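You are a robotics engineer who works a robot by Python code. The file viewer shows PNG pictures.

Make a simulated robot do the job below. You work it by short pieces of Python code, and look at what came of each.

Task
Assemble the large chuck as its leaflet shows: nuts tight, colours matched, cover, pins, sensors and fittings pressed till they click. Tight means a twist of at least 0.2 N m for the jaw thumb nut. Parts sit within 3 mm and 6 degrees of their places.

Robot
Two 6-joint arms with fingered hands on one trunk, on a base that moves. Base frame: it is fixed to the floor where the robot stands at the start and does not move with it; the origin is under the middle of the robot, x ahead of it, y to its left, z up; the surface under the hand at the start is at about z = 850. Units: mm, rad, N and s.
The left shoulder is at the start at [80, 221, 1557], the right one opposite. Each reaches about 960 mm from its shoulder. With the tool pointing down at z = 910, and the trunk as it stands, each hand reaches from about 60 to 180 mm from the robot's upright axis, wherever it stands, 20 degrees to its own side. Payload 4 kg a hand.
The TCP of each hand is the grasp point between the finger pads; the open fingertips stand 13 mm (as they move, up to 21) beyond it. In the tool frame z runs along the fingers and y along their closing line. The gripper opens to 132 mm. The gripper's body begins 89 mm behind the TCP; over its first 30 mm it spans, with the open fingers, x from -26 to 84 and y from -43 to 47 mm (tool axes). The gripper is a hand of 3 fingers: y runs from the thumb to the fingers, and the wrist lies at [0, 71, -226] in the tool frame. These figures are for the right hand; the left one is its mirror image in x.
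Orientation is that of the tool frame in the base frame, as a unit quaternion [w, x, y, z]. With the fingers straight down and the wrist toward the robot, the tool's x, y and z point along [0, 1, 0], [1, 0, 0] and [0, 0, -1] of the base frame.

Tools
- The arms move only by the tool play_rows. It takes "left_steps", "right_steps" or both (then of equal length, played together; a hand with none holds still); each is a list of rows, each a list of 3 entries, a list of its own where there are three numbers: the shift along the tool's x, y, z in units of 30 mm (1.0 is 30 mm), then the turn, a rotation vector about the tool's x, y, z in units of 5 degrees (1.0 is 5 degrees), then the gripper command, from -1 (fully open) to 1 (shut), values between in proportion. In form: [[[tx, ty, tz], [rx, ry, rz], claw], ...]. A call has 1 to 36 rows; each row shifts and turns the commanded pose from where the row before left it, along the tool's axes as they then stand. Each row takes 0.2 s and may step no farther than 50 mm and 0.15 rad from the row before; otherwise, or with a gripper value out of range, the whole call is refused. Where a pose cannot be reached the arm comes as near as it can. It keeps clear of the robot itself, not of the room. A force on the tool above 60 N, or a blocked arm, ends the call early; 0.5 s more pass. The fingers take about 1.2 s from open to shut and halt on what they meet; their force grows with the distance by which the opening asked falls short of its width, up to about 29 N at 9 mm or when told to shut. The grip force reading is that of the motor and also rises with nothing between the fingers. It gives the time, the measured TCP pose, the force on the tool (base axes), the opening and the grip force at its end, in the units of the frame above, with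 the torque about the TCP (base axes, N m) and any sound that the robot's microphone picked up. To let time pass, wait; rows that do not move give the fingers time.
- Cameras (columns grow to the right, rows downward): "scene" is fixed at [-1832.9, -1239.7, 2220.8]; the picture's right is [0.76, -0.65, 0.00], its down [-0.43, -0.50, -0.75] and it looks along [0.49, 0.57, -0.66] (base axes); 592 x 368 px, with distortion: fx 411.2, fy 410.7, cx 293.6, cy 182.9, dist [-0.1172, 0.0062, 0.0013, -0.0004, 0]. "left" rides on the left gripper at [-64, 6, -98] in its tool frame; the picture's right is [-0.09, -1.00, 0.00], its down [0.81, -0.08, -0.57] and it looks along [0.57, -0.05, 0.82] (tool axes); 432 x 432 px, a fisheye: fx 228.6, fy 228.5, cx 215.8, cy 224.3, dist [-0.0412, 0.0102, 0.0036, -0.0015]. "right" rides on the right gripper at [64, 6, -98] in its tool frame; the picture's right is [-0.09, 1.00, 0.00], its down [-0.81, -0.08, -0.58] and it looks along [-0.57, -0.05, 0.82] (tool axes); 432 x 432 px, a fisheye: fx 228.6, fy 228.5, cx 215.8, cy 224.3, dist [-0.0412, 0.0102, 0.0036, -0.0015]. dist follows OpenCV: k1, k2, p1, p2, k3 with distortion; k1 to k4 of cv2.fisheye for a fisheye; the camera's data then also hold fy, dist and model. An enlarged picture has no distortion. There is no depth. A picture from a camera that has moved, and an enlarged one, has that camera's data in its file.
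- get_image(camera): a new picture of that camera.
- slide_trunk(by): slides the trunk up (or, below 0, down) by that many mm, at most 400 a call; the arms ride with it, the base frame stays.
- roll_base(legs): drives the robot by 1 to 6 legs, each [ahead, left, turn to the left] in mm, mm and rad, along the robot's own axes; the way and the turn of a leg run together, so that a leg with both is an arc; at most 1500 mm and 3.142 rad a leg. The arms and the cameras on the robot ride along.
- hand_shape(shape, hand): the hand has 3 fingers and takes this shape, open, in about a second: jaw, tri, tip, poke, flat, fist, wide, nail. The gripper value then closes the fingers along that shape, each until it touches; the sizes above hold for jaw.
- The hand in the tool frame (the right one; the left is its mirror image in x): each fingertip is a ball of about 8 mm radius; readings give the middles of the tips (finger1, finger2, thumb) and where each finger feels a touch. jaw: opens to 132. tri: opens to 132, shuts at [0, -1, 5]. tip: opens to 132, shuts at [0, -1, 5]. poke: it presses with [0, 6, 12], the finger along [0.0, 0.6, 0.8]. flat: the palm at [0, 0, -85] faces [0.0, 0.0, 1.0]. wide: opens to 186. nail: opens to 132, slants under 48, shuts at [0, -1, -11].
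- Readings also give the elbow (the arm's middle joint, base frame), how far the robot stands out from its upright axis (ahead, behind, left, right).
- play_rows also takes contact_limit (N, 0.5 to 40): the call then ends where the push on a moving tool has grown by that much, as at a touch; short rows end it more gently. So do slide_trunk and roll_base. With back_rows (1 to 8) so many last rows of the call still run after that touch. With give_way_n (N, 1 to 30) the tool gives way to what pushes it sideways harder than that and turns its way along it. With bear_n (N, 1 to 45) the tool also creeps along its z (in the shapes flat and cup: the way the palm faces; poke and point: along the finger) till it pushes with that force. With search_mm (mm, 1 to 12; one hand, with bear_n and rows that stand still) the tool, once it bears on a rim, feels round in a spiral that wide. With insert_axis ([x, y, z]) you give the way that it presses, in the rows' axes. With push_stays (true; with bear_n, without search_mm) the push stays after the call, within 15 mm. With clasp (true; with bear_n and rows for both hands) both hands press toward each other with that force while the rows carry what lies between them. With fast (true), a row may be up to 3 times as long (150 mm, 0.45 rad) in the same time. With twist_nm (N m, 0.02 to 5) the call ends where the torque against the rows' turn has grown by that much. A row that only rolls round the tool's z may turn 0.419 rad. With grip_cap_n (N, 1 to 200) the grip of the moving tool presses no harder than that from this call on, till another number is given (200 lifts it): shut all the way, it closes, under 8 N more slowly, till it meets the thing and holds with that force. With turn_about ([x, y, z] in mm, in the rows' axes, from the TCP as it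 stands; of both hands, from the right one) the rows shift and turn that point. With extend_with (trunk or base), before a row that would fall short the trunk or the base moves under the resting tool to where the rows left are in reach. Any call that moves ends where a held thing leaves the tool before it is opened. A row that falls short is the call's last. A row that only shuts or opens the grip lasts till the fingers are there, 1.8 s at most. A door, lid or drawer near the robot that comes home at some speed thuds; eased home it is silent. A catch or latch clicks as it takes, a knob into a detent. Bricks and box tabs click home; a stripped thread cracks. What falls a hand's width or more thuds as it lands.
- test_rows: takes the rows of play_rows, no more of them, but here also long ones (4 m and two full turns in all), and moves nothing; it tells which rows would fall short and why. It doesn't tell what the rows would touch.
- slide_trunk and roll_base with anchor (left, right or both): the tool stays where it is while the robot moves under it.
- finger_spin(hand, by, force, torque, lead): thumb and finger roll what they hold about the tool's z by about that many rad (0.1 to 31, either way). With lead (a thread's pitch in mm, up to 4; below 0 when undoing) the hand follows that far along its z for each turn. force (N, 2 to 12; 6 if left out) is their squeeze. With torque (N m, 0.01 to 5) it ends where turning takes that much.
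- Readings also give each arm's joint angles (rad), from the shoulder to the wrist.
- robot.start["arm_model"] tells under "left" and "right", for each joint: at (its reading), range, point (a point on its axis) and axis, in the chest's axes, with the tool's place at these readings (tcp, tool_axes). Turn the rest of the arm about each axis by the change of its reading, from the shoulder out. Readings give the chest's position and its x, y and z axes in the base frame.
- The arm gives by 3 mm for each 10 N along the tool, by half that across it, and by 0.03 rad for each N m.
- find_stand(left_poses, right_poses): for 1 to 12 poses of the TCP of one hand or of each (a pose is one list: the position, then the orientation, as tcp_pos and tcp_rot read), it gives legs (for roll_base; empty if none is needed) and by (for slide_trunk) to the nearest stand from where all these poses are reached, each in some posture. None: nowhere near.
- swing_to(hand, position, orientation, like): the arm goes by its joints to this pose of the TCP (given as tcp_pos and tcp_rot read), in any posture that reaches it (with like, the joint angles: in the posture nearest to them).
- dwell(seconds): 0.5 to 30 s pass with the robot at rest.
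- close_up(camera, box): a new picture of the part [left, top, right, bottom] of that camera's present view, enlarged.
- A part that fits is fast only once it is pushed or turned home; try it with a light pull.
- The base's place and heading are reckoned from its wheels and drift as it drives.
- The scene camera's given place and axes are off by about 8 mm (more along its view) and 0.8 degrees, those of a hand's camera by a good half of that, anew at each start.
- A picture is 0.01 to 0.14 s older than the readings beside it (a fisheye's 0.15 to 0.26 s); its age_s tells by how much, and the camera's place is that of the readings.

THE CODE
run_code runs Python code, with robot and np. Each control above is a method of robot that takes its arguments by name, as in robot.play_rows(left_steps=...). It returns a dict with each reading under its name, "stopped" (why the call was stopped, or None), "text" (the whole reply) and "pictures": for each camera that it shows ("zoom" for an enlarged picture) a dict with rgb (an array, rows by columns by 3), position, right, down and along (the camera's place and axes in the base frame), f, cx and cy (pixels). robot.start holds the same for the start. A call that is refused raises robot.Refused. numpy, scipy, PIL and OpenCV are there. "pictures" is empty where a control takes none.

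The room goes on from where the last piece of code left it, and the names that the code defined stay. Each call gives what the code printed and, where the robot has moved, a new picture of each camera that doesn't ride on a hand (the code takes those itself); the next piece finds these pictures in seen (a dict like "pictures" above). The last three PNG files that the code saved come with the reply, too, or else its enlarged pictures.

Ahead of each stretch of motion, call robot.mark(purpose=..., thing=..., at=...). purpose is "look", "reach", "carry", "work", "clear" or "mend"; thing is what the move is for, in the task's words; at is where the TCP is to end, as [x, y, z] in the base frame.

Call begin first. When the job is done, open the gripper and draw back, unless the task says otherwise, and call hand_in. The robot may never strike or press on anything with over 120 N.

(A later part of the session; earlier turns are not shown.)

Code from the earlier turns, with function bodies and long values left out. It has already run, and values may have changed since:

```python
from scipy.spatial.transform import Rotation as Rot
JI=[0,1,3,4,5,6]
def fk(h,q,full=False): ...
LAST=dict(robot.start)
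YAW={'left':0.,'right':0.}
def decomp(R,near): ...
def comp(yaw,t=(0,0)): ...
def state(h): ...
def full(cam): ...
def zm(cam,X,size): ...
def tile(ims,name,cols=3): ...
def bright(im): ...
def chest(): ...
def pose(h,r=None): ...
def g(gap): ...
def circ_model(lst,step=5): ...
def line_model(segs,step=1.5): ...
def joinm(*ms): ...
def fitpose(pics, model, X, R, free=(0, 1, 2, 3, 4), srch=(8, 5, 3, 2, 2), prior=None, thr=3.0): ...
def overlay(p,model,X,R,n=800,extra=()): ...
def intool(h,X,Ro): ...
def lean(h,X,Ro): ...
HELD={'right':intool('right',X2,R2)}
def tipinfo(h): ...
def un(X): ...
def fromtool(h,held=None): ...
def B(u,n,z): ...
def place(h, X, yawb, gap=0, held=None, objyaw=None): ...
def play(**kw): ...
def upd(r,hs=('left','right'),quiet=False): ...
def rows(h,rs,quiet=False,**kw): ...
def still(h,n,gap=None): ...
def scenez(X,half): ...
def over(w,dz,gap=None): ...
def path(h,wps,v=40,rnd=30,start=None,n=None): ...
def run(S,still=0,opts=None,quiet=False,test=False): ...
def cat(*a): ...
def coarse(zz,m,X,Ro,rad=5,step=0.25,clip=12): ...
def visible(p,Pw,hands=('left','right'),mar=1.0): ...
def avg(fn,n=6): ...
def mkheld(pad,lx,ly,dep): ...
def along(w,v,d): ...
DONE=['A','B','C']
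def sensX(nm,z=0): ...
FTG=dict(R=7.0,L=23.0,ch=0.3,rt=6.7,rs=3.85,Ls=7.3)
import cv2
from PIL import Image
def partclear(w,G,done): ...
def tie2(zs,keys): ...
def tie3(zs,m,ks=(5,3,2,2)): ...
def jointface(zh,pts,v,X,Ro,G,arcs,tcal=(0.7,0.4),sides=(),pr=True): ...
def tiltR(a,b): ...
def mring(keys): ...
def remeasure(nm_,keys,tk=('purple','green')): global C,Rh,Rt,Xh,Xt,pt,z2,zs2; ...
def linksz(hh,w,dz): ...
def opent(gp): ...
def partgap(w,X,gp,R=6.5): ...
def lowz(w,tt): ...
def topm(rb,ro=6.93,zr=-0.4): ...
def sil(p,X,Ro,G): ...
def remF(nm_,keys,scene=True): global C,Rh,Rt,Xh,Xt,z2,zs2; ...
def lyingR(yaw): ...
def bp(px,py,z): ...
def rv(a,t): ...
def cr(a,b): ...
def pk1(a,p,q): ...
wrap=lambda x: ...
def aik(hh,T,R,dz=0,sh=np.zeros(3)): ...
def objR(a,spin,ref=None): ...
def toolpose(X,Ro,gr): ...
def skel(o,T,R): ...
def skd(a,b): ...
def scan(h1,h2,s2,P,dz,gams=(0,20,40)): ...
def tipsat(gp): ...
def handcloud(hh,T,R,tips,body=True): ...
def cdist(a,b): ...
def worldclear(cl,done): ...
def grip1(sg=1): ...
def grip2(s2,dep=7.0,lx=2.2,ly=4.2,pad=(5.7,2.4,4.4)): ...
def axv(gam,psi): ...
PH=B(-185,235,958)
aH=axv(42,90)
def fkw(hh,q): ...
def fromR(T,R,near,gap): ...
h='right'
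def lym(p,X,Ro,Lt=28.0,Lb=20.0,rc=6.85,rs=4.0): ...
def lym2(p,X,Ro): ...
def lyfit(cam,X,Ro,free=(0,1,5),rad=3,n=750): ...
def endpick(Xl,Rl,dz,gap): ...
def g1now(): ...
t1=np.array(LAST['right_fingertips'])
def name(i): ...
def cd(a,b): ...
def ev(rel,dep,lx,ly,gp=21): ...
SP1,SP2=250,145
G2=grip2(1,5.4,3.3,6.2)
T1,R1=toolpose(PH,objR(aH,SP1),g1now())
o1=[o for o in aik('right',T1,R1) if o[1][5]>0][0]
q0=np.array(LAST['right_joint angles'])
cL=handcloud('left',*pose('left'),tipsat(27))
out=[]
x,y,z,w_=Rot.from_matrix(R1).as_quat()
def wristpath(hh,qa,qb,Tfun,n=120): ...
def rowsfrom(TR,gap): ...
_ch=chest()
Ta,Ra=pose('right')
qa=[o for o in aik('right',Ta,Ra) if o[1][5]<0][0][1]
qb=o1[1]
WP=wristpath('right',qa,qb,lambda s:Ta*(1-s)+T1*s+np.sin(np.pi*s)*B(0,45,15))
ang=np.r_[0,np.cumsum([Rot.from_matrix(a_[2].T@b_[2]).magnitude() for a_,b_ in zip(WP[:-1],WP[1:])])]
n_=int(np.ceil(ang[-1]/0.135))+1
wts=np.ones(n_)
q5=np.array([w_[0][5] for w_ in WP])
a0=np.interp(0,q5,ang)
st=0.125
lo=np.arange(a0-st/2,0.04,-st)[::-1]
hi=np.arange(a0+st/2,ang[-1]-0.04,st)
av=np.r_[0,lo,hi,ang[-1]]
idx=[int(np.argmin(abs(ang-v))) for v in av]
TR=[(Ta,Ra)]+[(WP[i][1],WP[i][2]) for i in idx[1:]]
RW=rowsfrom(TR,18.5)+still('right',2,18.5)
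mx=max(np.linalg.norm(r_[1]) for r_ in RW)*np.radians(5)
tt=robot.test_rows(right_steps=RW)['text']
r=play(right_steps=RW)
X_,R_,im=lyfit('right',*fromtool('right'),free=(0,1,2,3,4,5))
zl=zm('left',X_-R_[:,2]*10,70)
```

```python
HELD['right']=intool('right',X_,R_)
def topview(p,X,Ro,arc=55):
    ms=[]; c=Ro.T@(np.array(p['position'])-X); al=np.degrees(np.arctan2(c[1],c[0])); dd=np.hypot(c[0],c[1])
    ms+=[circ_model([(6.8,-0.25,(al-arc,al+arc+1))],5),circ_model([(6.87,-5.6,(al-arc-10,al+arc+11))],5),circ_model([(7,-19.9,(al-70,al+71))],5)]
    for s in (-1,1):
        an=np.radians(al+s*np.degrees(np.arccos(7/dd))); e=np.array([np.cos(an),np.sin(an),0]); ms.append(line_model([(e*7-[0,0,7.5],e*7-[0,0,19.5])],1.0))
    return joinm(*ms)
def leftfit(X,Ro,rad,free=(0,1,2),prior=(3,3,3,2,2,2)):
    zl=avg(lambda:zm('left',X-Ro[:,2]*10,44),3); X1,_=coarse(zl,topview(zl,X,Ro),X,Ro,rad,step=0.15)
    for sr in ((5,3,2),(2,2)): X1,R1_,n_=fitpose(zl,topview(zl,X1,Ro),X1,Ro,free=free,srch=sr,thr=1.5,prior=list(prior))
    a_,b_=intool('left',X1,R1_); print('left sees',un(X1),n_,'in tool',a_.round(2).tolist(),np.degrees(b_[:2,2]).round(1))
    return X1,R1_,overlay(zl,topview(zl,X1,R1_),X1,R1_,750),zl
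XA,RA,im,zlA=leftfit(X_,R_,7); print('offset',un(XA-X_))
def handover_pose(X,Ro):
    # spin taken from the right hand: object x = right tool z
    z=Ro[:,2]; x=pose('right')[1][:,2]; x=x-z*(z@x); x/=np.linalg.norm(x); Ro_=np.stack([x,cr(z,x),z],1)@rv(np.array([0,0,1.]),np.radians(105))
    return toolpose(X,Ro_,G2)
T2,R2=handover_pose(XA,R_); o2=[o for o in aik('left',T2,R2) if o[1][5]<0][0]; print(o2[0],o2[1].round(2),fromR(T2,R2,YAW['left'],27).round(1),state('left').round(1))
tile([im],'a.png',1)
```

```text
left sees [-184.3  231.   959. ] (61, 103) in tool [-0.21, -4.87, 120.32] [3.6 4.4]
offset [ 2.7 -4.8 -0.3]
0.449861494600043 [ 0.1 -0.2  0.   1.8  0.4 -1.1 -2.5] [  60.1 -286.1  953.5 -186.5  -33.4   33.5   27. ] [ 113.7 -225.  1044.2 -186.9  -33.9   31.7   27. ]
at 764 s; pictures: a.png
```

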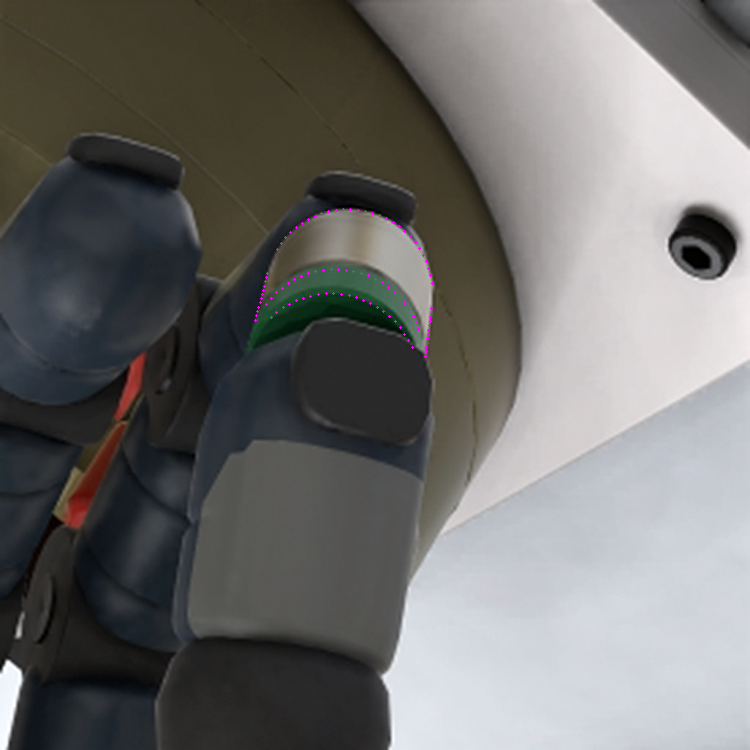

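```python
aN=R_[:,2]; OFFLR=XA-X_
def c1now(off): T,R=pose('right'); return handcloud('right',T+off,R,np.array(LAST['right_fingertips']))
c1=c1now(OFFLR); print([(s_,cd(c1,handcloud('left',T2+aN*s_,R2,tipsat(27)))) for s_ in (40,30,22,14,8,0)])
wH=fromR(T2,R2,YAW['left'],27); h='left'
S=path(h,[along(wH,aN,60),along(wH,aN,30)],v=22,rnd=15); S[:,6]=27
r=run({h:S},still=2)
XA,RA,im,zlB=leftfit(XA,R_,3); print('offset',un(XA-X_))
zr=zm('right',X_+aN*8,80); T,R=pose('left'); tp=T+np.array(LAST['left_fingertips'])@R.T-(XA-X_)
def ballring(p,c,r_=8.0):
    d=c-np.array(p['position']); d/=np.linalg.norm(d); e1=cr(d,np.array([0,0,1.])); e1/=np.linalg.norm(e1); e2=cr(d,e1); an=np.radians(np.arange(0,360,8)); return c+r_*(np.cos(an)[:,None]*e1+np.sin(an)[:,None]*e2)
tile([im,overlay(zr,lym2(zr,X_,R_),X_,R_,750,extra=[ballring(zr,c_) for c_ in tp])],'a.png',2)
```

```text
[(40, '8.7 thb0/n1'), (30, '4.2 thb0/f1a0'), (22, '3.0 tha5/f1a0'), (14, '2.4 tha3/f1a0'), (8, '3.2 tha1/f1a0'), (0, '0.4 f2a0/n1')]
t 766.7 stopped: None
  left unz [-161.7  232.9  975.8] yawb -146.3 tilt [-33.3  33.2] F [-0.3 -0.   0.1] M [0.01, -0.03, 0.0] gap 26.7 gf 0.0
     miss left [-0.9  2.7 -0.4] [ 0.1  0.1 -0.3]
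left sees [-183.5  233.9  958.7] (56, 103) in tool [3.51, -0.9, 27.46] [3.2 5.9]
offset [ 3.6 -1.9 -0.7]
at 767 s; pictures: scene, a.png
```

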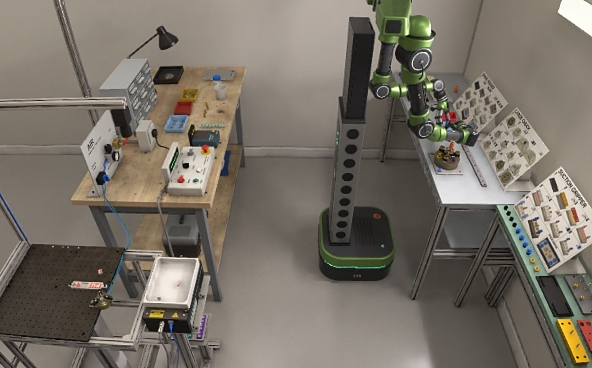

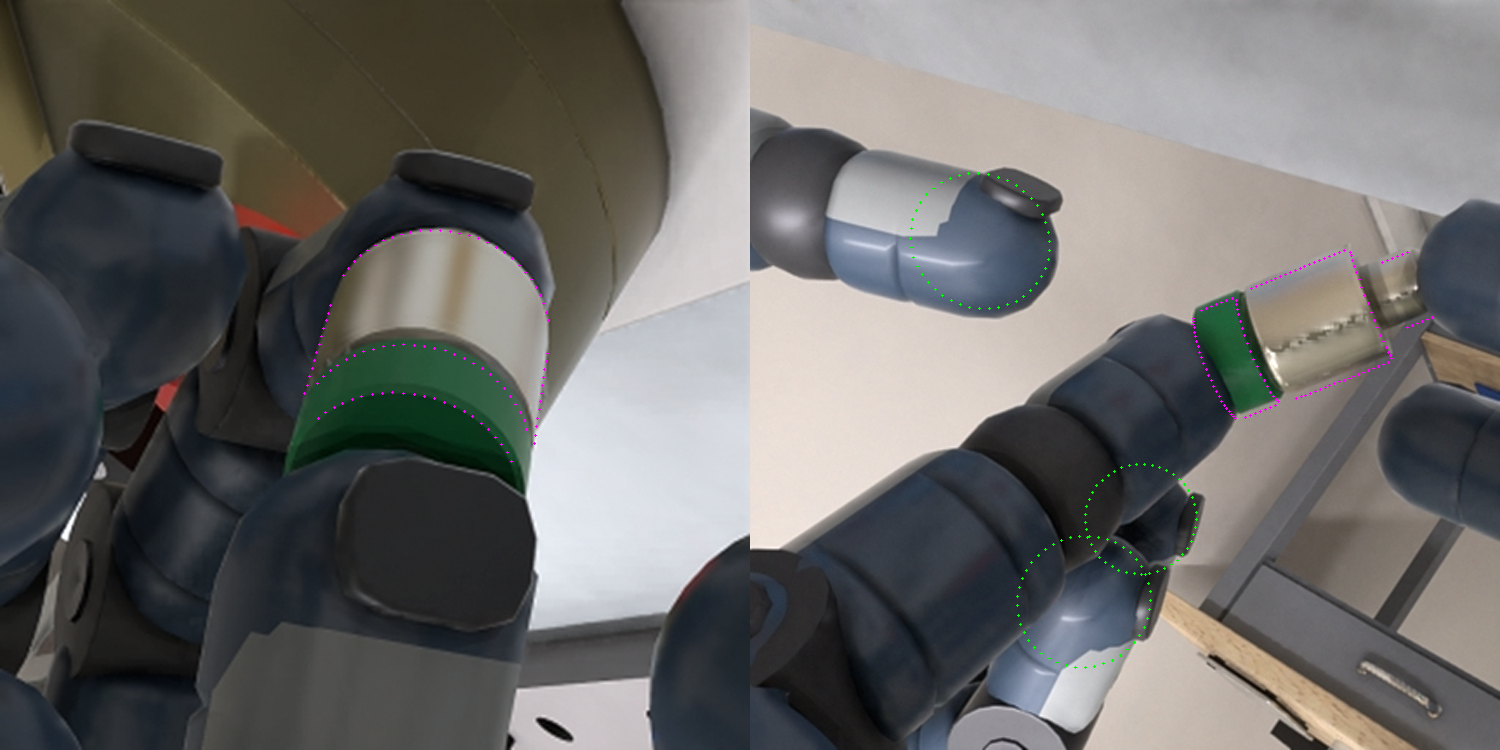

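```python
XA=XA+aN*0.5; T2,R2=handover_pose(XA,R_); wH=fromR(T2,R2,YAW['left'],27); s0=state(h)
r=run({h:np.array([s0,along(wH,aN,23),along(wH,aN,15),along(wH,aN,8),along(wH,aN,3.5),along(wH,aN,1.5)])},still=2,opts=dict(contact_limit=2)); print(LAST['right_wrist_force'],LAST.get('right_touch'),LAST.get('left_touch'),LAST['right_fingertips'])
X_,R_,_=lyfit('right',*fromtool('right'),free=(0,1,2,3,4,5),rad=1)
XA,RA,im,zlB=leftfit(XA,R_,3); print('offset',un(XA-X_),'want',G2[0].round(2))
def showR():
    zr=avg(lambda:zm('right',X_-aN*6,60),2); T,R=pose('left'); tp=T+np.array(LAST['left_fingertips'])@R.T-(XA-X_)
    return overlay(zr,lym2(zr,X_,R_),X_,R_,750,extra=[ballring(zr,c_,r_) for c_,r_ in zip(tp,(8,8,8.5))])
tile([im,showR()],'a.png',2)
```

```text
t 768.5 stopped: None
  left unz [-177.4  231.6  955.9] yawb -146.8 tilt [-33.5  33.7] F [-0.   0.4  0. ] M [0.02, 0.04, 0.01] gap 26.7 gf 0.0
     miss left [ 0.9 -1.3  1.2] [-0.2 -0.1  0.2]
[-0.4, -1.0, 0.2] [[9.6, 12.8, 5.7], None, [2.3, -11.9, 3.7]] None [[11.9, 20.2, 5.8], [-11.7, 14.0, 4.5], [-0.5, -19.0, 2.8]]
fit [-185.8  235.2  958.6] (51, 125) in tool: top [1.3, -11.69, 6.62] tip [8.91, 14.44, 9.77]
left sees [-184.2  232.7  958.9] (37, 103) in tool [6.35, 2.85, 2.87] [6.1 5.9]
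offset [ 1.6 -2.5  0.3] want [ 6.  3. -1.]
at 769 s; pictures: scene, a.png
```

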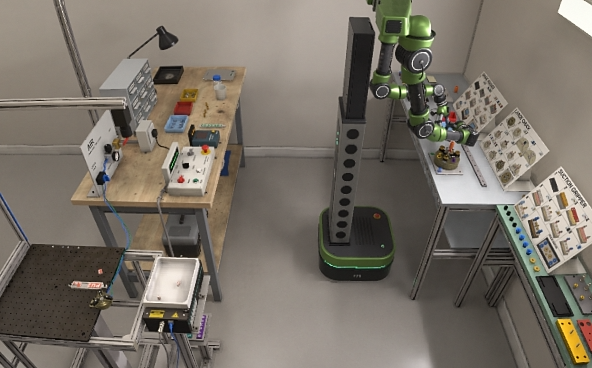

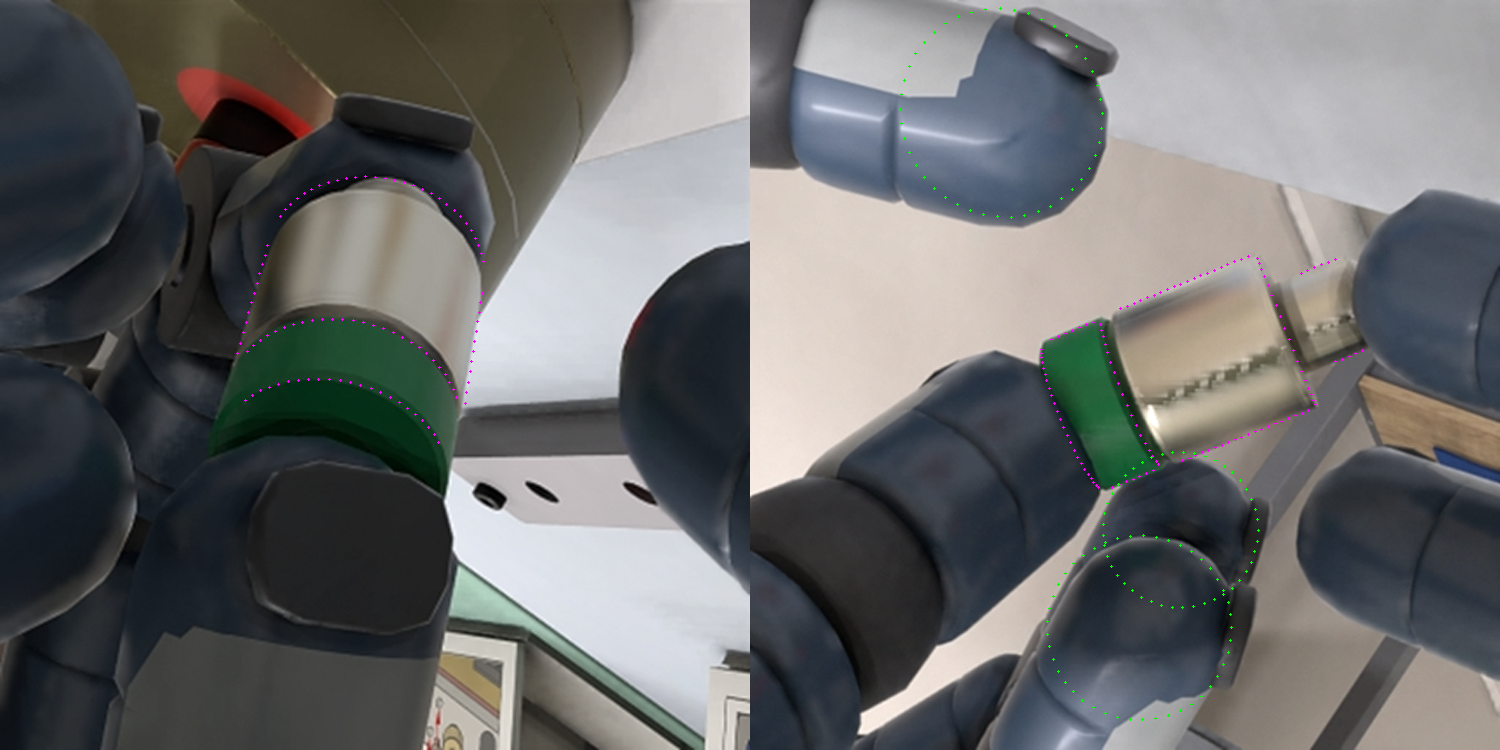

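```python
X_,R_=fromtool('right'); aN=R_[:,2]
def topview(p,X,Ro,arc=55):
    ms=[]; c=Ro.T@(np.array(p['position'])-X); al=np.degrees(np.arctan2(c[1],c[0])); dd=np.hypot(c[0],c[1])
    ms+=[circ_model([(6.8,-0.25,(al-arc,al+arc+1))],5),circ_model([(6.87,-5.6,(al-arc-10,al+arc+11))],5),circ_model([(7,-19.9,(al-75,al-24)),(7,-19.9,(al+25,al+76))],5)]
    for s in (-1,1):
        an=np.radians(al+s*np.degrees(np.arccos(7/dd))); e=np.array([np.cos(an),np.sin(an),0]); ms.append(line_model([(e*7-[0,0,7.5],e*7-[0,0,19.5]),(e*6.87-[0,0,0.6],e*6.87-[0,0,5.2])],1.0))
    return joinm(*ms)
XA,RA,im,zlB=leftfit(XA,R_,1); XB,RB_,imb,_=leftfit(XA,R_,0.6,free=(0,1,2,3,4,5),prior=(3,3,3,4,4,4))
X2,R2_,im2=lyfit('right',X_,R_,free=(0,1,2),rad=1)
tile([im,imb],'a.png',2)
```

```text
left sees [-184.1  232.6  959.3] (59, 104) in tool [6.46, 3.08, 2.61] [3.4 6.4]
left sees [-184.9  232.7  959.1] (60, 104) in tool [6.86, 3.15, 3.24] [3.8 6.6]
fit [-185.9  235.2  958.5] (39, 125) in tool: top [1.36, -11.54, 6.59] tip [9.51, 14.55, 8.57]
at 769 s; pictures: a.png
```

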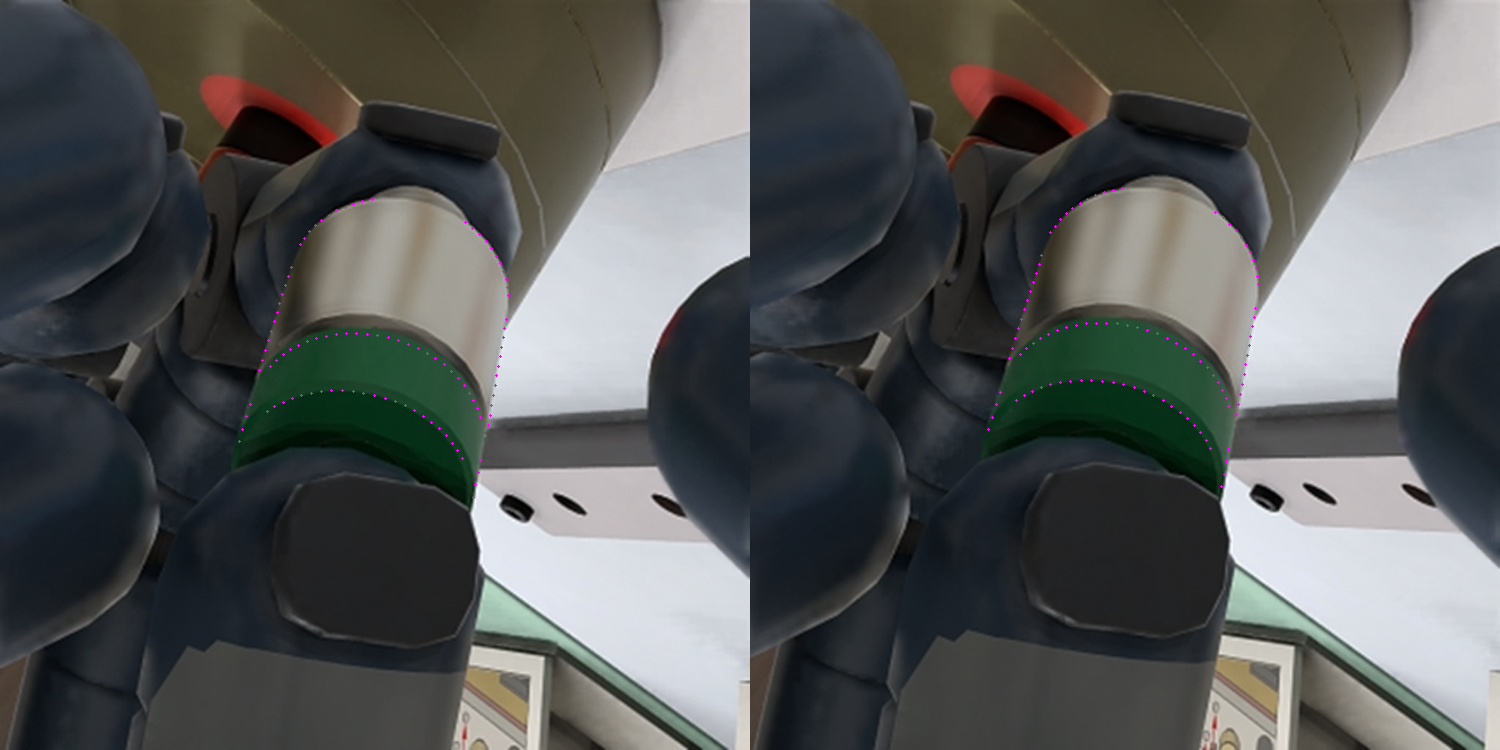

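```python
s0=state(h); T,R=pose(h); d_=R@np.array([0.8,0.1,3.7]); w=s0.copy(); w[:3]+=d_; wm=s0.copy(); wm[:3]+=d_*0.55
r=run({h:np.array([s0,wm,w])},still=2,opts=dict(contact_limit=1.5)); print(LAST['right_wrist_force'],LAST.get('right_touch'),LAST.get('left_touch'),LAST['right_fingertips'])
X_,R_=fromtool('right'); X_,_,_=lyfit('right',X_,R_,free=(0,1,2),rad=1)
XA,RA,im,zlB=leftfit(XA,R_,2); print('offset',un(XA-X_),'want',G2[0].round(2))
tile([im,showR()],'a.png',2)
```

```text
t 769.5 stopped: None
  left unz [-180.7  231.6  953.7] yawb -146.8 tilt [-33.5  33.9] F [-0.  -0.4  0.6] M [0.02, 0.0, 0.04] gap 26.7 gf 0.0
     miss left [-0.1 -0.1 -0.2] [-0.  -0.   0.1]
[-0.3, -1.2, -0.5] [[10.6, 14.0, 5.8], None, [2.9, -11.9, 4.0]] None [[11.9, 20.2, 5.8], [-11.7, 14.0, 4.5], [-0.5, -19.0, 2.8]]
fit [-186.4  235.7  958.7] (53, 125) in tool: top [1.65, -11.53, 5.95] tip [9.8, 14.56, 7.94]
left sees [-184.5  232.5  958.9] (59, 104) in tool [5.67, 2.88, -0.81] [3.5 6.5]
offset [ 1.9 -3.2  0.1] want [ 6.  3. -1.]
at 770 s; pictures: scene, a.png
```

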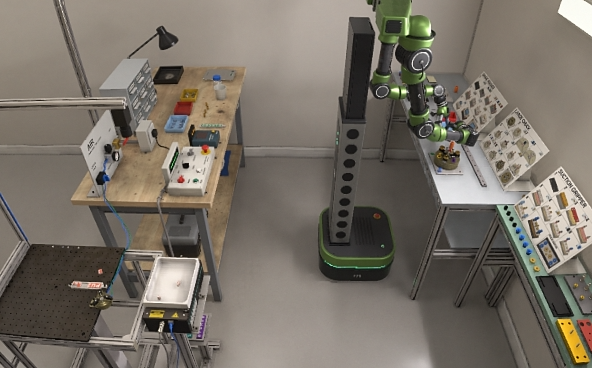

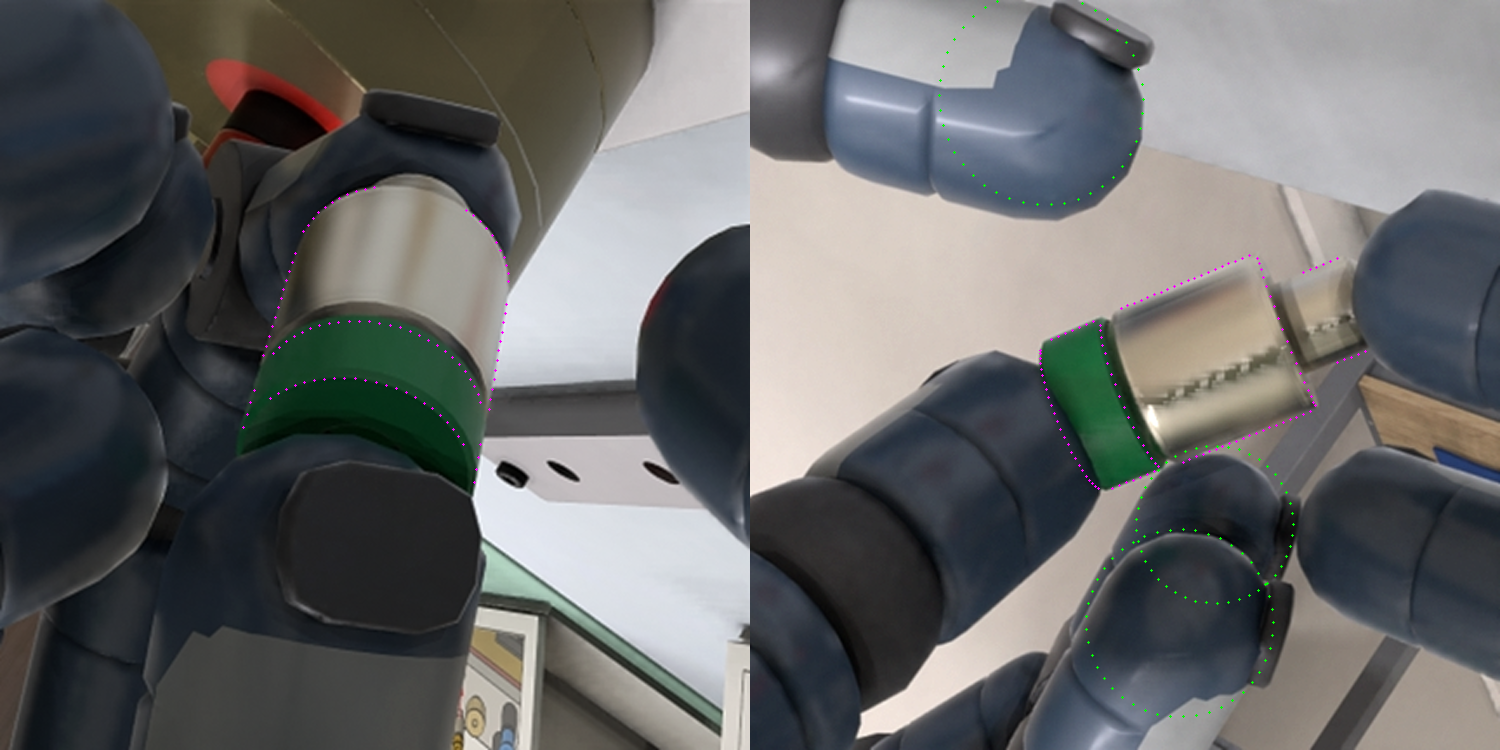

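```python
r=rows('left',still('left',1,18)+still('left',3,0),grip_cap_n=7); tipinfo('left')
print('right',LAST['right_wrist_force'],LAST.get('right_touch'),LAST['right_fingertips'],LAST['right_finger_force'])
X_,R_=fromtool('right'); X_,R_,_=lyfit('right',X_,R_,free=(0,1,2),rad=1.5)
zl=avg(lambda:zm('left',XA-aN*8,44),2)
tile([overlay(zl,topview(zl,XA,RA),XA,RA,750),showR()],'a.png',2)
```

```text
t 772.0 stopped: None
  left unz [-180.6  231.8  953.6] yawb -146.8 tilt [-33.5  33.8] F [ 0.1 -0.   0.1] M [-0.03, 0.0, 0.0] gap 2.9 gf 6.8
     tips [[-12.7, 3.4, 3.2], [12.6, 12.3, 6.1], [-0.5, -8.8, 3.7]] touch [None, [9.2, 8.0, 6.2], [2.7, -3.7, 4.9]]
centres z [945.7 962.5 946.8]
  touch 1 [  52.  -295.9  958.5] dist 5.5 down 47 deg
  touch 2 [  62.2 -293.   950.2] dist 6.1 down -33 deg
right [-0.4, 0.0, -0.2] [[9.4, 14.2, 5.8], None, [1.8, -12.8, 3.5]] [[11.9, 20.2, 5.8], [-11.7, 14.0, 4.5], [-0.1, -18.0, 4.4]] 5.4
fit [-185.2  233.7  958.2] (42, 103) in tool: top [0.22, -11.52, 7.83] tip [8.36, 14.56, 9.81]
at 772 s; pictures: scene, a.png
```

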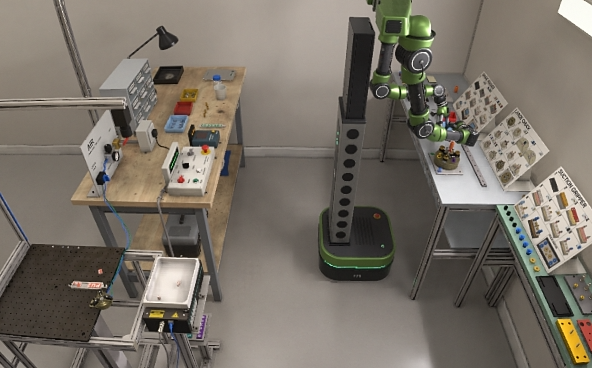

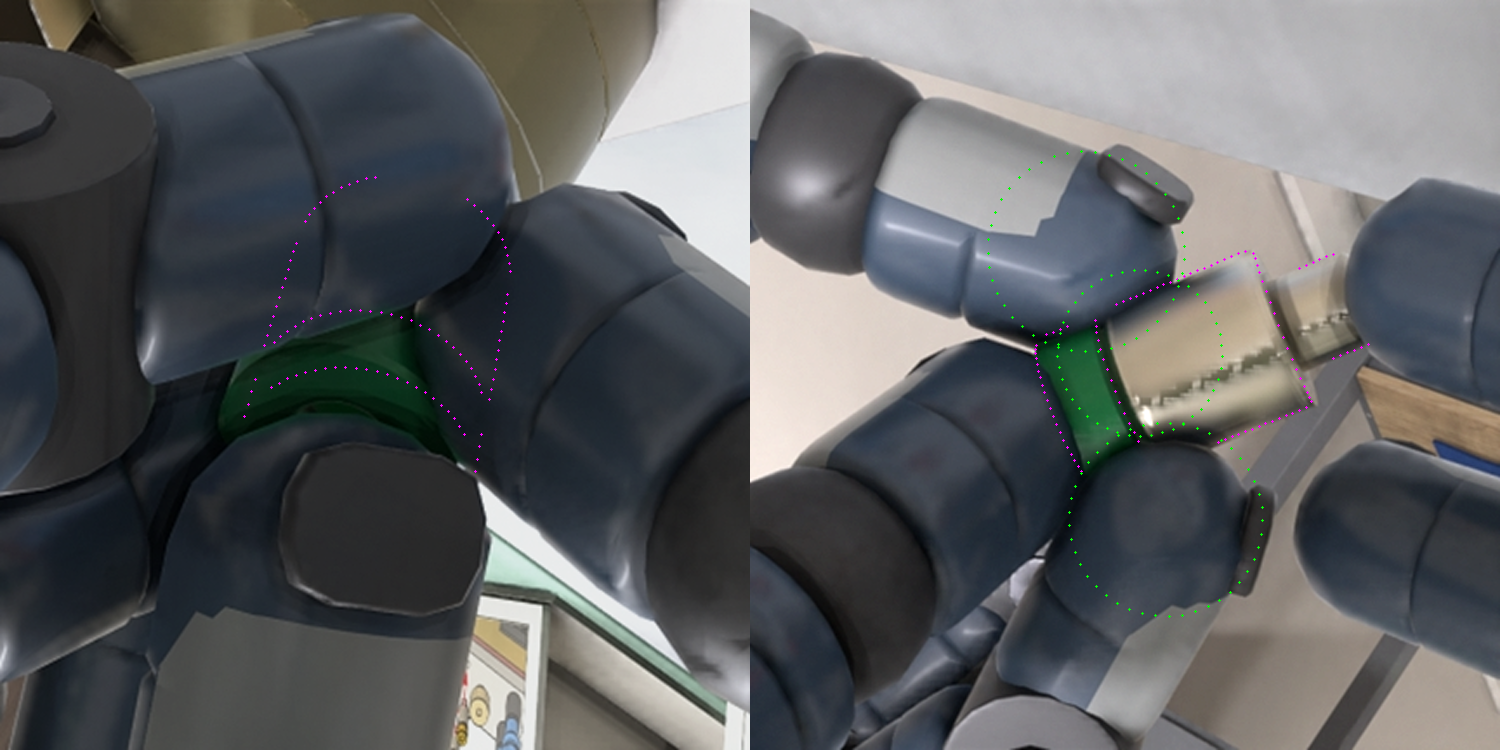

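```python
OFFLR=B(1.8,-2.9,0.2); TL_,RL_=pose('left'); cL=handcloud('left',TL_,RL_,np.array(LAST['left_fingertips'])); T,R=pose('right'); T=T+OFFLR
print('now',cd(handcloud('right',T,R,np.array(LAST['right_fingertips'])),cL))
for gp in (28,32,36):
    for dx in (-0.2,0,0.2):
        for dy in (-0.15,0):
            print(gp,dx,dy,[cd(handcloud('right',T+R@np.array([dx*s_,dy*s_,-s_]),R,tipsat(gp)),cL) for s_ in (0,5,10,15,22,30,45)])
```

```text
now -0.4 tha0/f2a1
28 -0.2 -0.15 ['2.0 nth/tha3', '1.5 tha0/f2a3', '1.5 tha0/f2a4', '2.6 tha0/f2a5', '5.0 nth/f2a6', '8.1 nth/f2b0', '18.2 nth/f2b1']
28 -0.2 0 ['2.0 nth/tha3', '0.9 tha0/f2a3', '0.3 tha0/f2a4', '1.0 tha0/f2a4', '2.5 nth/f2a5', '5.9 nth/f2a6', '16.9 nth/f2b0']
28 0 -0.15 ['2.0 nth/tha3', '2.0 tha0/f2a3', '2.6 tha0/f2a3', '4.4 tha0/f2a4', '7.6 nth/f2a5', '11.2 n2/n2', '21.9 n2/n2']
28 0 0 ['2.0 nth/tha3', '1.4 tha0/f2a3', '1.4 tha0/f2a3', '2.8 tha0/f2a3', '5.1 nth/f2a4', '9.0 nth/f2a5', '20.8 nth/f2a6']
28 0.2 -0.15 ['2.0 nth/tha3', '2.6 tha0/f2a3', '3.8 tha0/f2a3', '6.2 tha0/f2a3', '7.4 f2a0/n2', '10.7 n2/n2', '21.7 n2/n2']
28 0.2 0 ['2.0 nth/tha3', '2.0 tha0/f2a2', '2.6 tha0/f2a2', '4.5 tha0/f2a2', '7.7 nth/f2a3', '12.2 nth/f2a3', '24.5 nth/f2a3']
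32 -0.2 -0.15 ['2.8 nth/tha4', '3.2 tha0/f2a4', '3.1 tha0/f2a4', '4.1 tha0/f2a5', '6.6 nth/f2a7', '9.0 nth/f2b0', '18.7 nth/f2b2']
32 -0.2 0 ['2.8 nth/tha4', '2.5 tha0/f2a3', '1.9 tha0/f2a4', '2.5 tha0/f2a5', '4.0 nth/f2a6', '6.9 nth/f2a7', '17.2 nth/f2b0']
32 0 -0.15 ['2.8 nth/tha4', '3.7 tha0/f2a3', '4.2 tha0/f2a4', '5.9 tha0/f2a4', '9.1 nth/f2a5', '12.8 n2/n2', '22.8 n2/n2']
32 0 0 ['2.8 nth/tha4', '3.1 tha0/f2a3', '3.1 tha0/f2a3', '4.2 tha0/f2a4', '6.6 nth/f2a5', '10.1 nth/f2a5', '21.4 nth/f2a6']
32 0.2 -0.15 ['2.8 nth/tha4', '4.2 tha0/f2a3', '5.4 tha0/f2a3', '7.6 tha0/f2a3', '9.0 f2a0/n2', '12.3 n2/n2', '22.4 n2/n2']
32 0.2 0 ['2.8 nth/tha4', '3.6 tha0/f2a3', '4.2 tha0/f2a3', '6.0 tha0/f2a3', '9.2 nth/f2a3', '13.4 nth/f2a3', '25.3 nth/f2a3']
36 -0.2 -0.15 ['3.6 nth/tha5', '4.8 tha0/f2a4', '4.7 tha0/f2a5', '5.6 tha0/f2a5', '8.1 nth/f2a7', '10.0 nth/f2b1', '19.2 nth/f2b2']
36 -0.2 0 ['3.6 nth/tha5', '4.2 tha0/f2a4', '3.5 tha0/f2a4', '3.9 tha0/f2a5', '5.5 nth/f2a6', '7.9 nth/f2b0', '17.6 nth/f2b1']
36 0 -0.15 ['3.6 nth/tha5', '5.3 tha0/f2a4', '5.8 tha0/f2a4', '7.4 tha0/f2a5', '10.7 nth/f2a6', '14.3 nth/f2a6', '23.7 n2/n2']
36 0 0 ['3.6 nth/tha5', '4.7 tha0/f2a3', '4.6 tha0/f2a4', '5.7 tha0/f2a4', '8.1 nth/f2a5', '11.3 nth/f2a5', '22.1 nth/f2b0']
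36 0.2 -0.15 ['3.6 nth/tha5', '5.1 nth/tha5', '7.0 tha0/f2a4', '9.2 tha0/f2a4', '10.7 f2a0/n2', '14.0 n2/n2', '23.3 n2/n2']
36 0.2 0 ['3.6 nth/tha5', '4.8 nth/tha5', '5.8 tha0/f2a3', '7.5 tha0/f2a3', '10.8 nth/f2a4', '14.7 nth/f2a4', '26.2 nth/f2a4']
at 772 s; pictures: none, as the robot has not moved
```

```python
dv=np.array([0.15,-0.1,-1.0]); RW=still('right',2,35)+[[(dv*s_/30).tolist(),[0,0,0],g(35)] for s_ in (5,10,15,15)]
r=rows('right',RW); print('left',LAST['left_fingertips'],LAST.get('left_touch'),LAST['left_finger_force'],LAST['left_finger_gap'],r.get('heard'))
h='left'; G=FTG; G.update(L=19.9,Ls=7.5,rs=3.9); HELD[h]=intool(h,XA+pose(h)[1][:,1]*1.0,RA)
Xh,Rh=fromtool(h); z2=avg(lambda:zm(h,Xh,24),3); m=topm(3.1,7.03); ok=visible(z2,Xh+m[0]@Rh.T,hands=('left',),mar=0.2); m=(m[0][ok],m[1][ok]); Xc,_=coarse(z2,m,Xh,Rh,rad=2.5,step=0.15)
Xt,Rt,n_=fitpose(z2,m,Xc,Rh,free=range(6),srch=(8,5,3,2,2),thr=2,prior=[3,3,3,6,6,6]); print(n_); lean(h,Xt,Rt)
zr=avg(lambda:zm('right',Xt-OFFLR-Rt[:,2]*12,50),2)
tile([overlay(z2,m,Xt,Rt,750),overlay(zr,lym2(dict(zr,t=-1),Xt-OFFLR,Rt),Xt-OFFLR,Rt,750)],'a.png',2)
```

```text
t 774.5 stopped: None
  right unz [-225.7  256.5  984.9] yawb 261.8 tilt [ 46.8 -11. ] F [-0.1 -0.2  0.2] M [0.03, -0.04, -0.01] gap 34.3 gf 0.0
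left [[-12.7, 3.4, 3.2], [12.6, 12.3, 6.1], [0.3, -10.3, 4.7]] [None, [8.6, 8.4, 6.1], [3.6, -3.8, 5.0]] 6.9 4.0 None
(52, 117)
in tool [7.76, 3.56, 2.78] axis lean deg (x,y) [2.6 6.2]
at 775 s; pictures: scene, a.png
```

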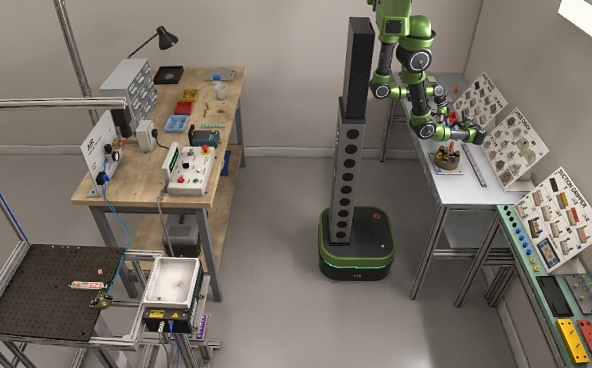

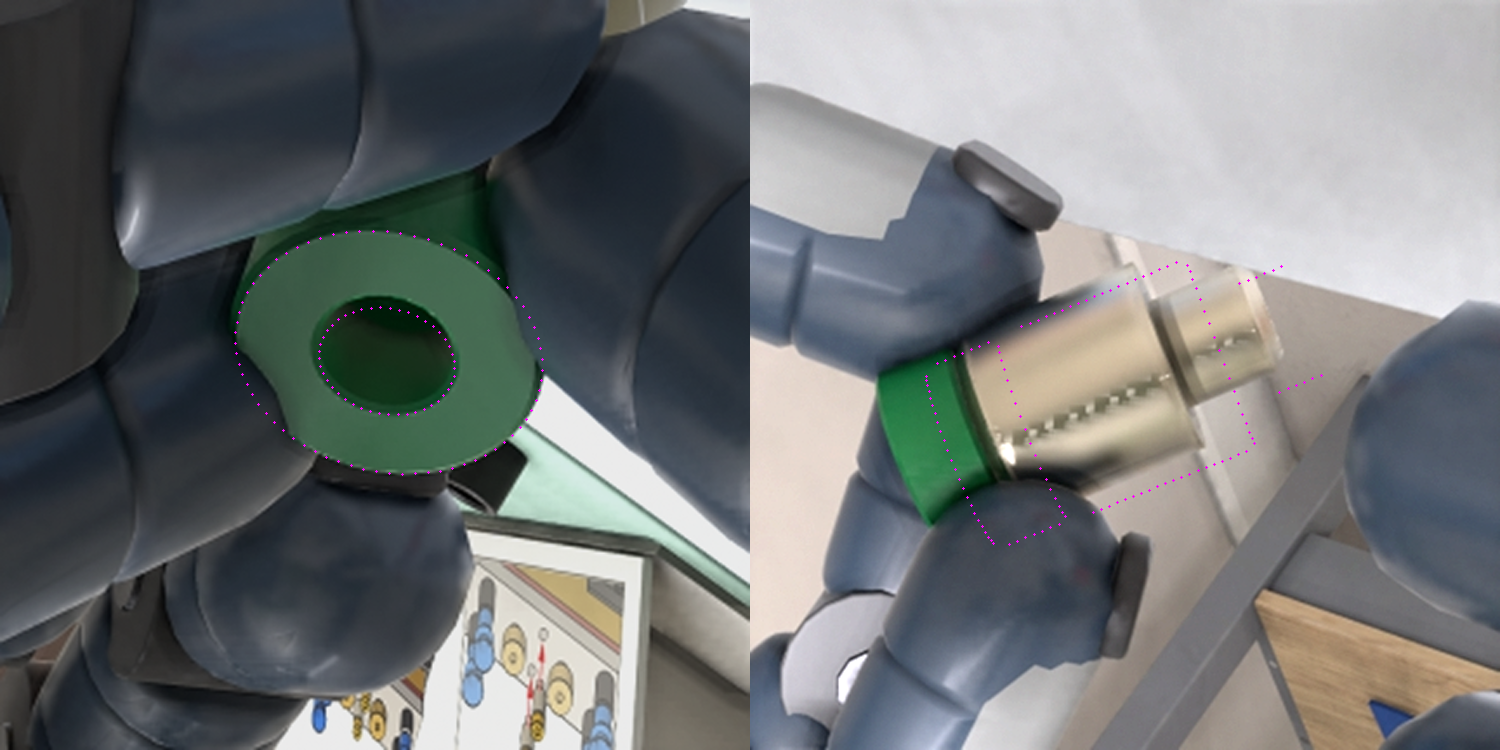

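```python
o=np.array(z2['position']); d=(Xt-o)/np.linalg.norm(Xt-o)
Xr,Rr_,imr=lyfit('right',Xt-OFFLR-Rt[:,2]*(-3.3),Rt,free=(0,1,2,3,4,5),rad=4); print('right sees (left frame)',intool('left',Xr+OFFLR,Rr_)[0].round(2),np.degrees(intool('left',Xr+OFFLR,Rr_)[1][:2,2]).round(1))
def topm2(): return joinm(circ_model([(6.78,-0.2)],5),circ_model([(3.3,0)],8))
m=topm2(); ok=visible(z2,Xt-d*4+m[0]@Rt.T,hands=('left',),mar=0.2); m=(m[0][ok],m[1][ok])
Xt2,Rt2,n_=fitpose(z2,m,Xt-d*4,Rt,free=range(6),srch=(4,3,2,2),thr=2,prior=[3,3,3,6,6,6]); print(n_); lean('left',Xt2,Rt2)
tile([overlay(z2,m,Xt2,Rt2,750),imr],'a.png',2)
```

```text
fit [-188.7  238.2  960.2] (43, 119) in tool: top [-5.01, -7.68, 47.2] tip [3.63, 18.32, 47.05]
right sees (left frame) [ 9.5  2.2 -0.2] [-1.1  6.4]
(59, 117)
in tool [6.08, 3.65, 0.73] axis lean deg (x,y) [1.6 7.8]
at 775 s; pictures: a.png
```

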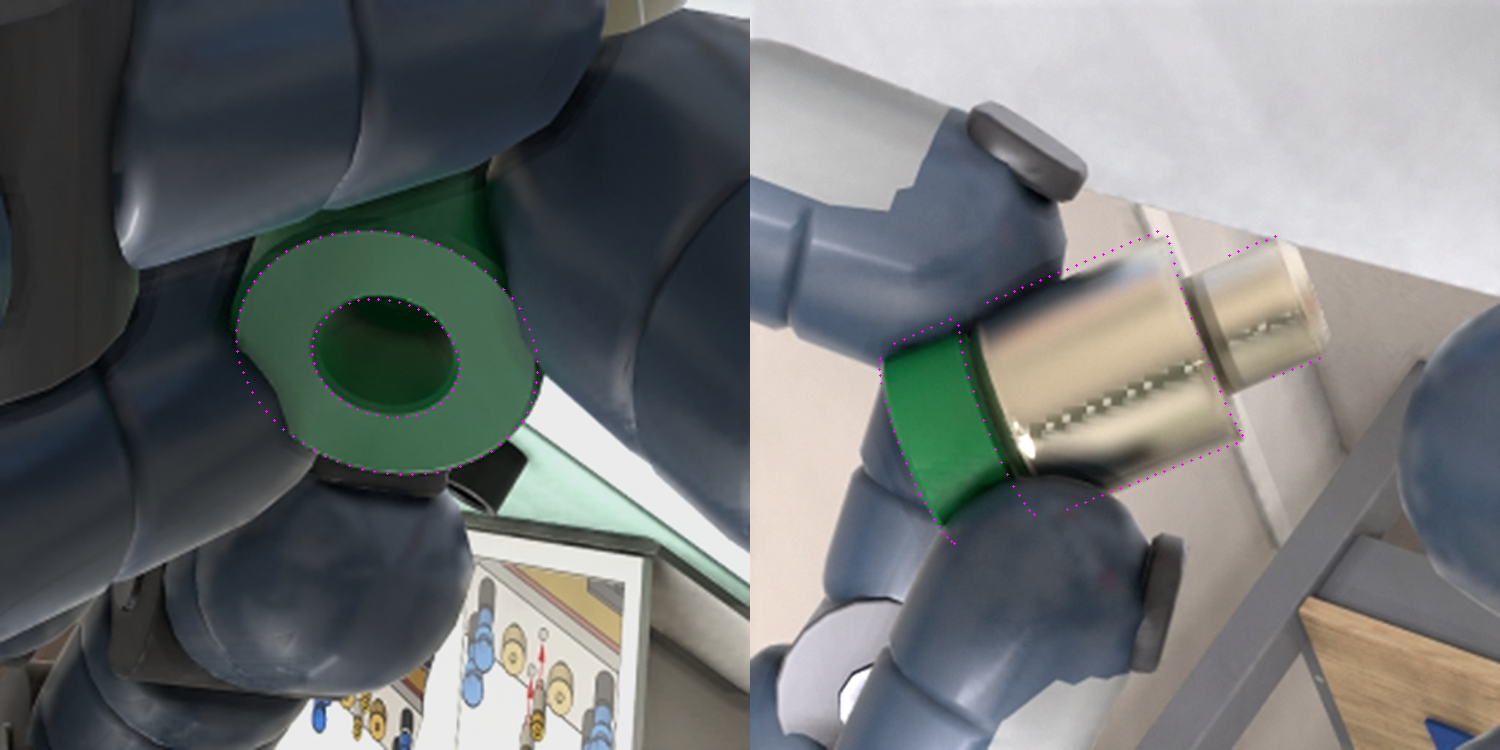

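```python
Tl,Rl_=pose('left'); a_,b_=mkheld((0,0,0),2.2,7.2,0); HELD['left']=(np.array([5.45,3.65,-0.15]),b_)
Ch2=B(-351.3,219.9,902.3); C=sensX('green'); YB=-156; tc=np.array(LAST['left_fingertips']); print(un(C))
wt=place('left',C+[0,0,G['L']+G['Ls']+9],YB); print(un(wt[:3]),wt[3:])
sl=state('left'); sl[6]=0; sr=state('right'); sr[6]=35
wm=place('left',C+B(14,4,G['L']+G['Ls']+36),YB); 
Sl=cat(path('left',[wm,over(wt,12)],v=24,rnd=18,start=sl),np.array([over(wt,12),over(wt,4),wt])); Sl=np.vstack([sl,sl,Sl])
wr=sr.copy(); wr[:3]=B(-400,300,1060); Sr=path('right',[along(sr,-pose('right')[1][:,2],40),wr],v=30,rnd=25,start=sr)
n_=max(len(Sl),len(Sr)); pad=lambda S:np.vstack([S]+[S[-1:]]*(n_-len(S)))
for a_,b_ in zip(pad(Sl),pad(Sr)):
    cl_=handcloud('left',a_[:3],comp(a_[3],a_[4:6]),tc); cr_=handcloud('right',b_[:3],comp(b_[3],b_[4:6]),tipsat(35))
    print(un(a_[:3]).round(),a_[3:6].round(),worldclear(cl_,DONE),partclear(a_,G,DONE),'|',un(b_[:3]).round(),worldclear(cr_,DONE),'hands',cdist(cl_,cr_)[0])
run(dict(left=Sl,right=Sr),still=3,test=True)
```

```text
[-272.5  164.6  859.1]
[-266.1  165.7  894.7] [-196.    -0.1    7.5    0. ]
[-181.  232.  954.] [-187.  -33.   34.] (52.3, 'spacer') (84.3, 'body') | [-226.  257.  985.] (47.8, 'red') hands 26.2
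[-181.  232.  954.] [-187.  -33.   34.] (52.3, 'spacer') (84.3, 'body') | [-236.  262.  995.] (52.0, 'red') hands 40.1
[-181.  232.  954.] [-187.  -33.   34.] (52.3, 'spacer') (84.3, 'body') | [-257.  270. 1012.] (56.5, 'pinA') hands 66.0
[-187.  226.  951.] [-188.  -31.   32.] (53.9, 'spacer') (77.4, 'body') | [-283.  276. 1022.] (53.9, 'pinA') hands 90.6
[-199.  216.  946.] [-189.  -25.   27.] (56.1, 'spacer') (65.7, 'body') | [-309.  282. 1030.] (59.1, 'pinA') hands 115.4
[-210.  206.  941.] [-191.  -20.   23.] (56.3, 'nutB') (55.3, 'body') | [-336.  287. 1039.] (66.6, 'pinA') hands 137.0
[-222.  196.  935.] [-192.  -14.   19.] (45.2, 'nutB') (46.6, 'body') | [-362.  292. 1047.] (78.9, 'nutA') hands 147.1
[-233.  186.  930.] [-194.   -9.   14.] (36.8, 'body') (39.5, 'body') | [-388.  298. 1056.] (95.4, 'nutA') hands 151.5
[-245.  176.  924.] [-195.   -4.   10.] (28.7, 'body') (32.9, 'body') | [-400.  300. 1060.] (104.3, 'nutA') hands 143.4
[-260.  167.  913.] [-196.   -0.    8.] (20.2, 'body') (25.2, 'body') | [-400.  300. 1060.] (104.3, 'nutA') hands 129.5
[-266.  166.  907.] [-196.   -0.    8.] (15.7, 'body') (21.0, 'body') | [-400.  300. 1060.] (104.3, 'nutA') hands 126.8
[-266.  166.  899.] [-196.   -0.    8.] (15.7, 'body') (21.0, 'body') | [-400.  300. 1060.] (104.3, 'nutA') hands 127.4
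[-266.  166.  895.] [-196.   -0.    8.] (15.7, 'body') (21.0, 'body') | [-400.  300. 1060.] (104.3, 'nutA') hands 127.8
15 every row is in reach
left fingertips at the last pose, as now bent (base frame): [[-42.0, -298.0, 892.0], [-59.0, -319.0, 891.0], [-33.0, -313.0, 890.0]]
right fingertips at the last pose, as now bent (base frame): [[-36.0, -510.0, 1038.0], [-53.0, -497.0, 1048.0], [-9.0, -484.0, 1075.0]]
arm distance [60, 75, 103, 129, 154, 176, 196, 211, 208, 195, 192, 193, 194, 194, 194, 194]
left [0.45, 0.45, 0.45, 0.49, 0.57, 0.67, 0.69, 0.7, 0.73, 0.7, 0.71, 0.73, 0.74, 0.74, 0.74, 0.74]
right [0.57, 0.55, 0.49, 0.43, 0.38, 0.32, 0.26, 0.21, 0.18, 0.18, 0.18, 0.18, 0.18, 0.18, 0.18, 0.18]
at 775 s; pictures: scene
```

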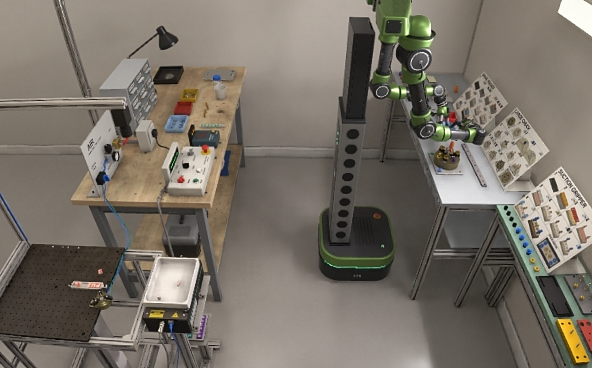

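```python
wr=sr.copy(); wr[:3]=B(-345,295,1052); Sr=path('right',[along(sr,-pose('right')[1][:,2],40),wr],v=30,rnd=25,start=sr)
print(min(cdist(handcloud('left',a_[:3],comp(a_[3],a_[4:6]),tc),handcloud('right',b_[:3],comp(b_[3],b_[4:6]),tipsat(35)))[0] for a_,b_ in list(zip(pad(Sl),pad(Sr)))[3:]))
robot.mark(purpose='carry',thing='green fitting',at=[float(v) for v in place('left',C+[0,0,G['L']],YB)[:3]])
r=run(dict(left=Sl,right=Sr),still=2); h='left'; tipinfo(h)
Xh,Rh=fromtool(h); zs=avg(lambda:scenez(C+[0,0,15],6),5)
ims=[cv2.resize(bright(zs['rgb']),(700,452),interpolation=cv2.INTER_CUBIC),cv2.resize(bright(full(h)['rgb']),(452,452)),cv2.resize(bright(zm(h,Xh-[0,0,14],55)['rgb']),(448,452))]
Image.fromarray(np.hstack(ims)).save('a.png')
```

```text
91.6
t 777.6 stopped: None
  left unz [-265.7  167.2  893.7] yawb -155.6 tilt [-0.1  7.3] F [-0.1  0.2  0.5] M [-0.01, 0.01, 0.03] gap 4.1 gf 7.2
     tips [[-12.7, 3.4, 3.2], [11.8, 12.7, 5.0], [0.3, -10.3, 4.7]] touch [None, [8.7, 8.0, 6.1], [2.7, -3.7, 5.1]]
  right unz [-343.4  293.8 1053.4] yawb 261.8 tilt [ 46.9 -10.9] F [ 0.2 -0.3 -0.3] M [0.03, -0.03, 0.01] gap 34.6 gf 0.0
     miss left [ 0.4  1.5 -0.9] [ 0.4  0.1 -0.2]
     miss right [ 1.6 -1.2  1.4] [-0.   0.1  0.1]
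centres z [890.5 890.7 887.8]
  touch 1 [ -53.4 -317.2  889. ] dist 5.7 down 18 deg
  touch 2 [ -40.5 -314.6  888.3] dist 7.0 down -4 deg
at 778 s; pictures: scene, a.png
```

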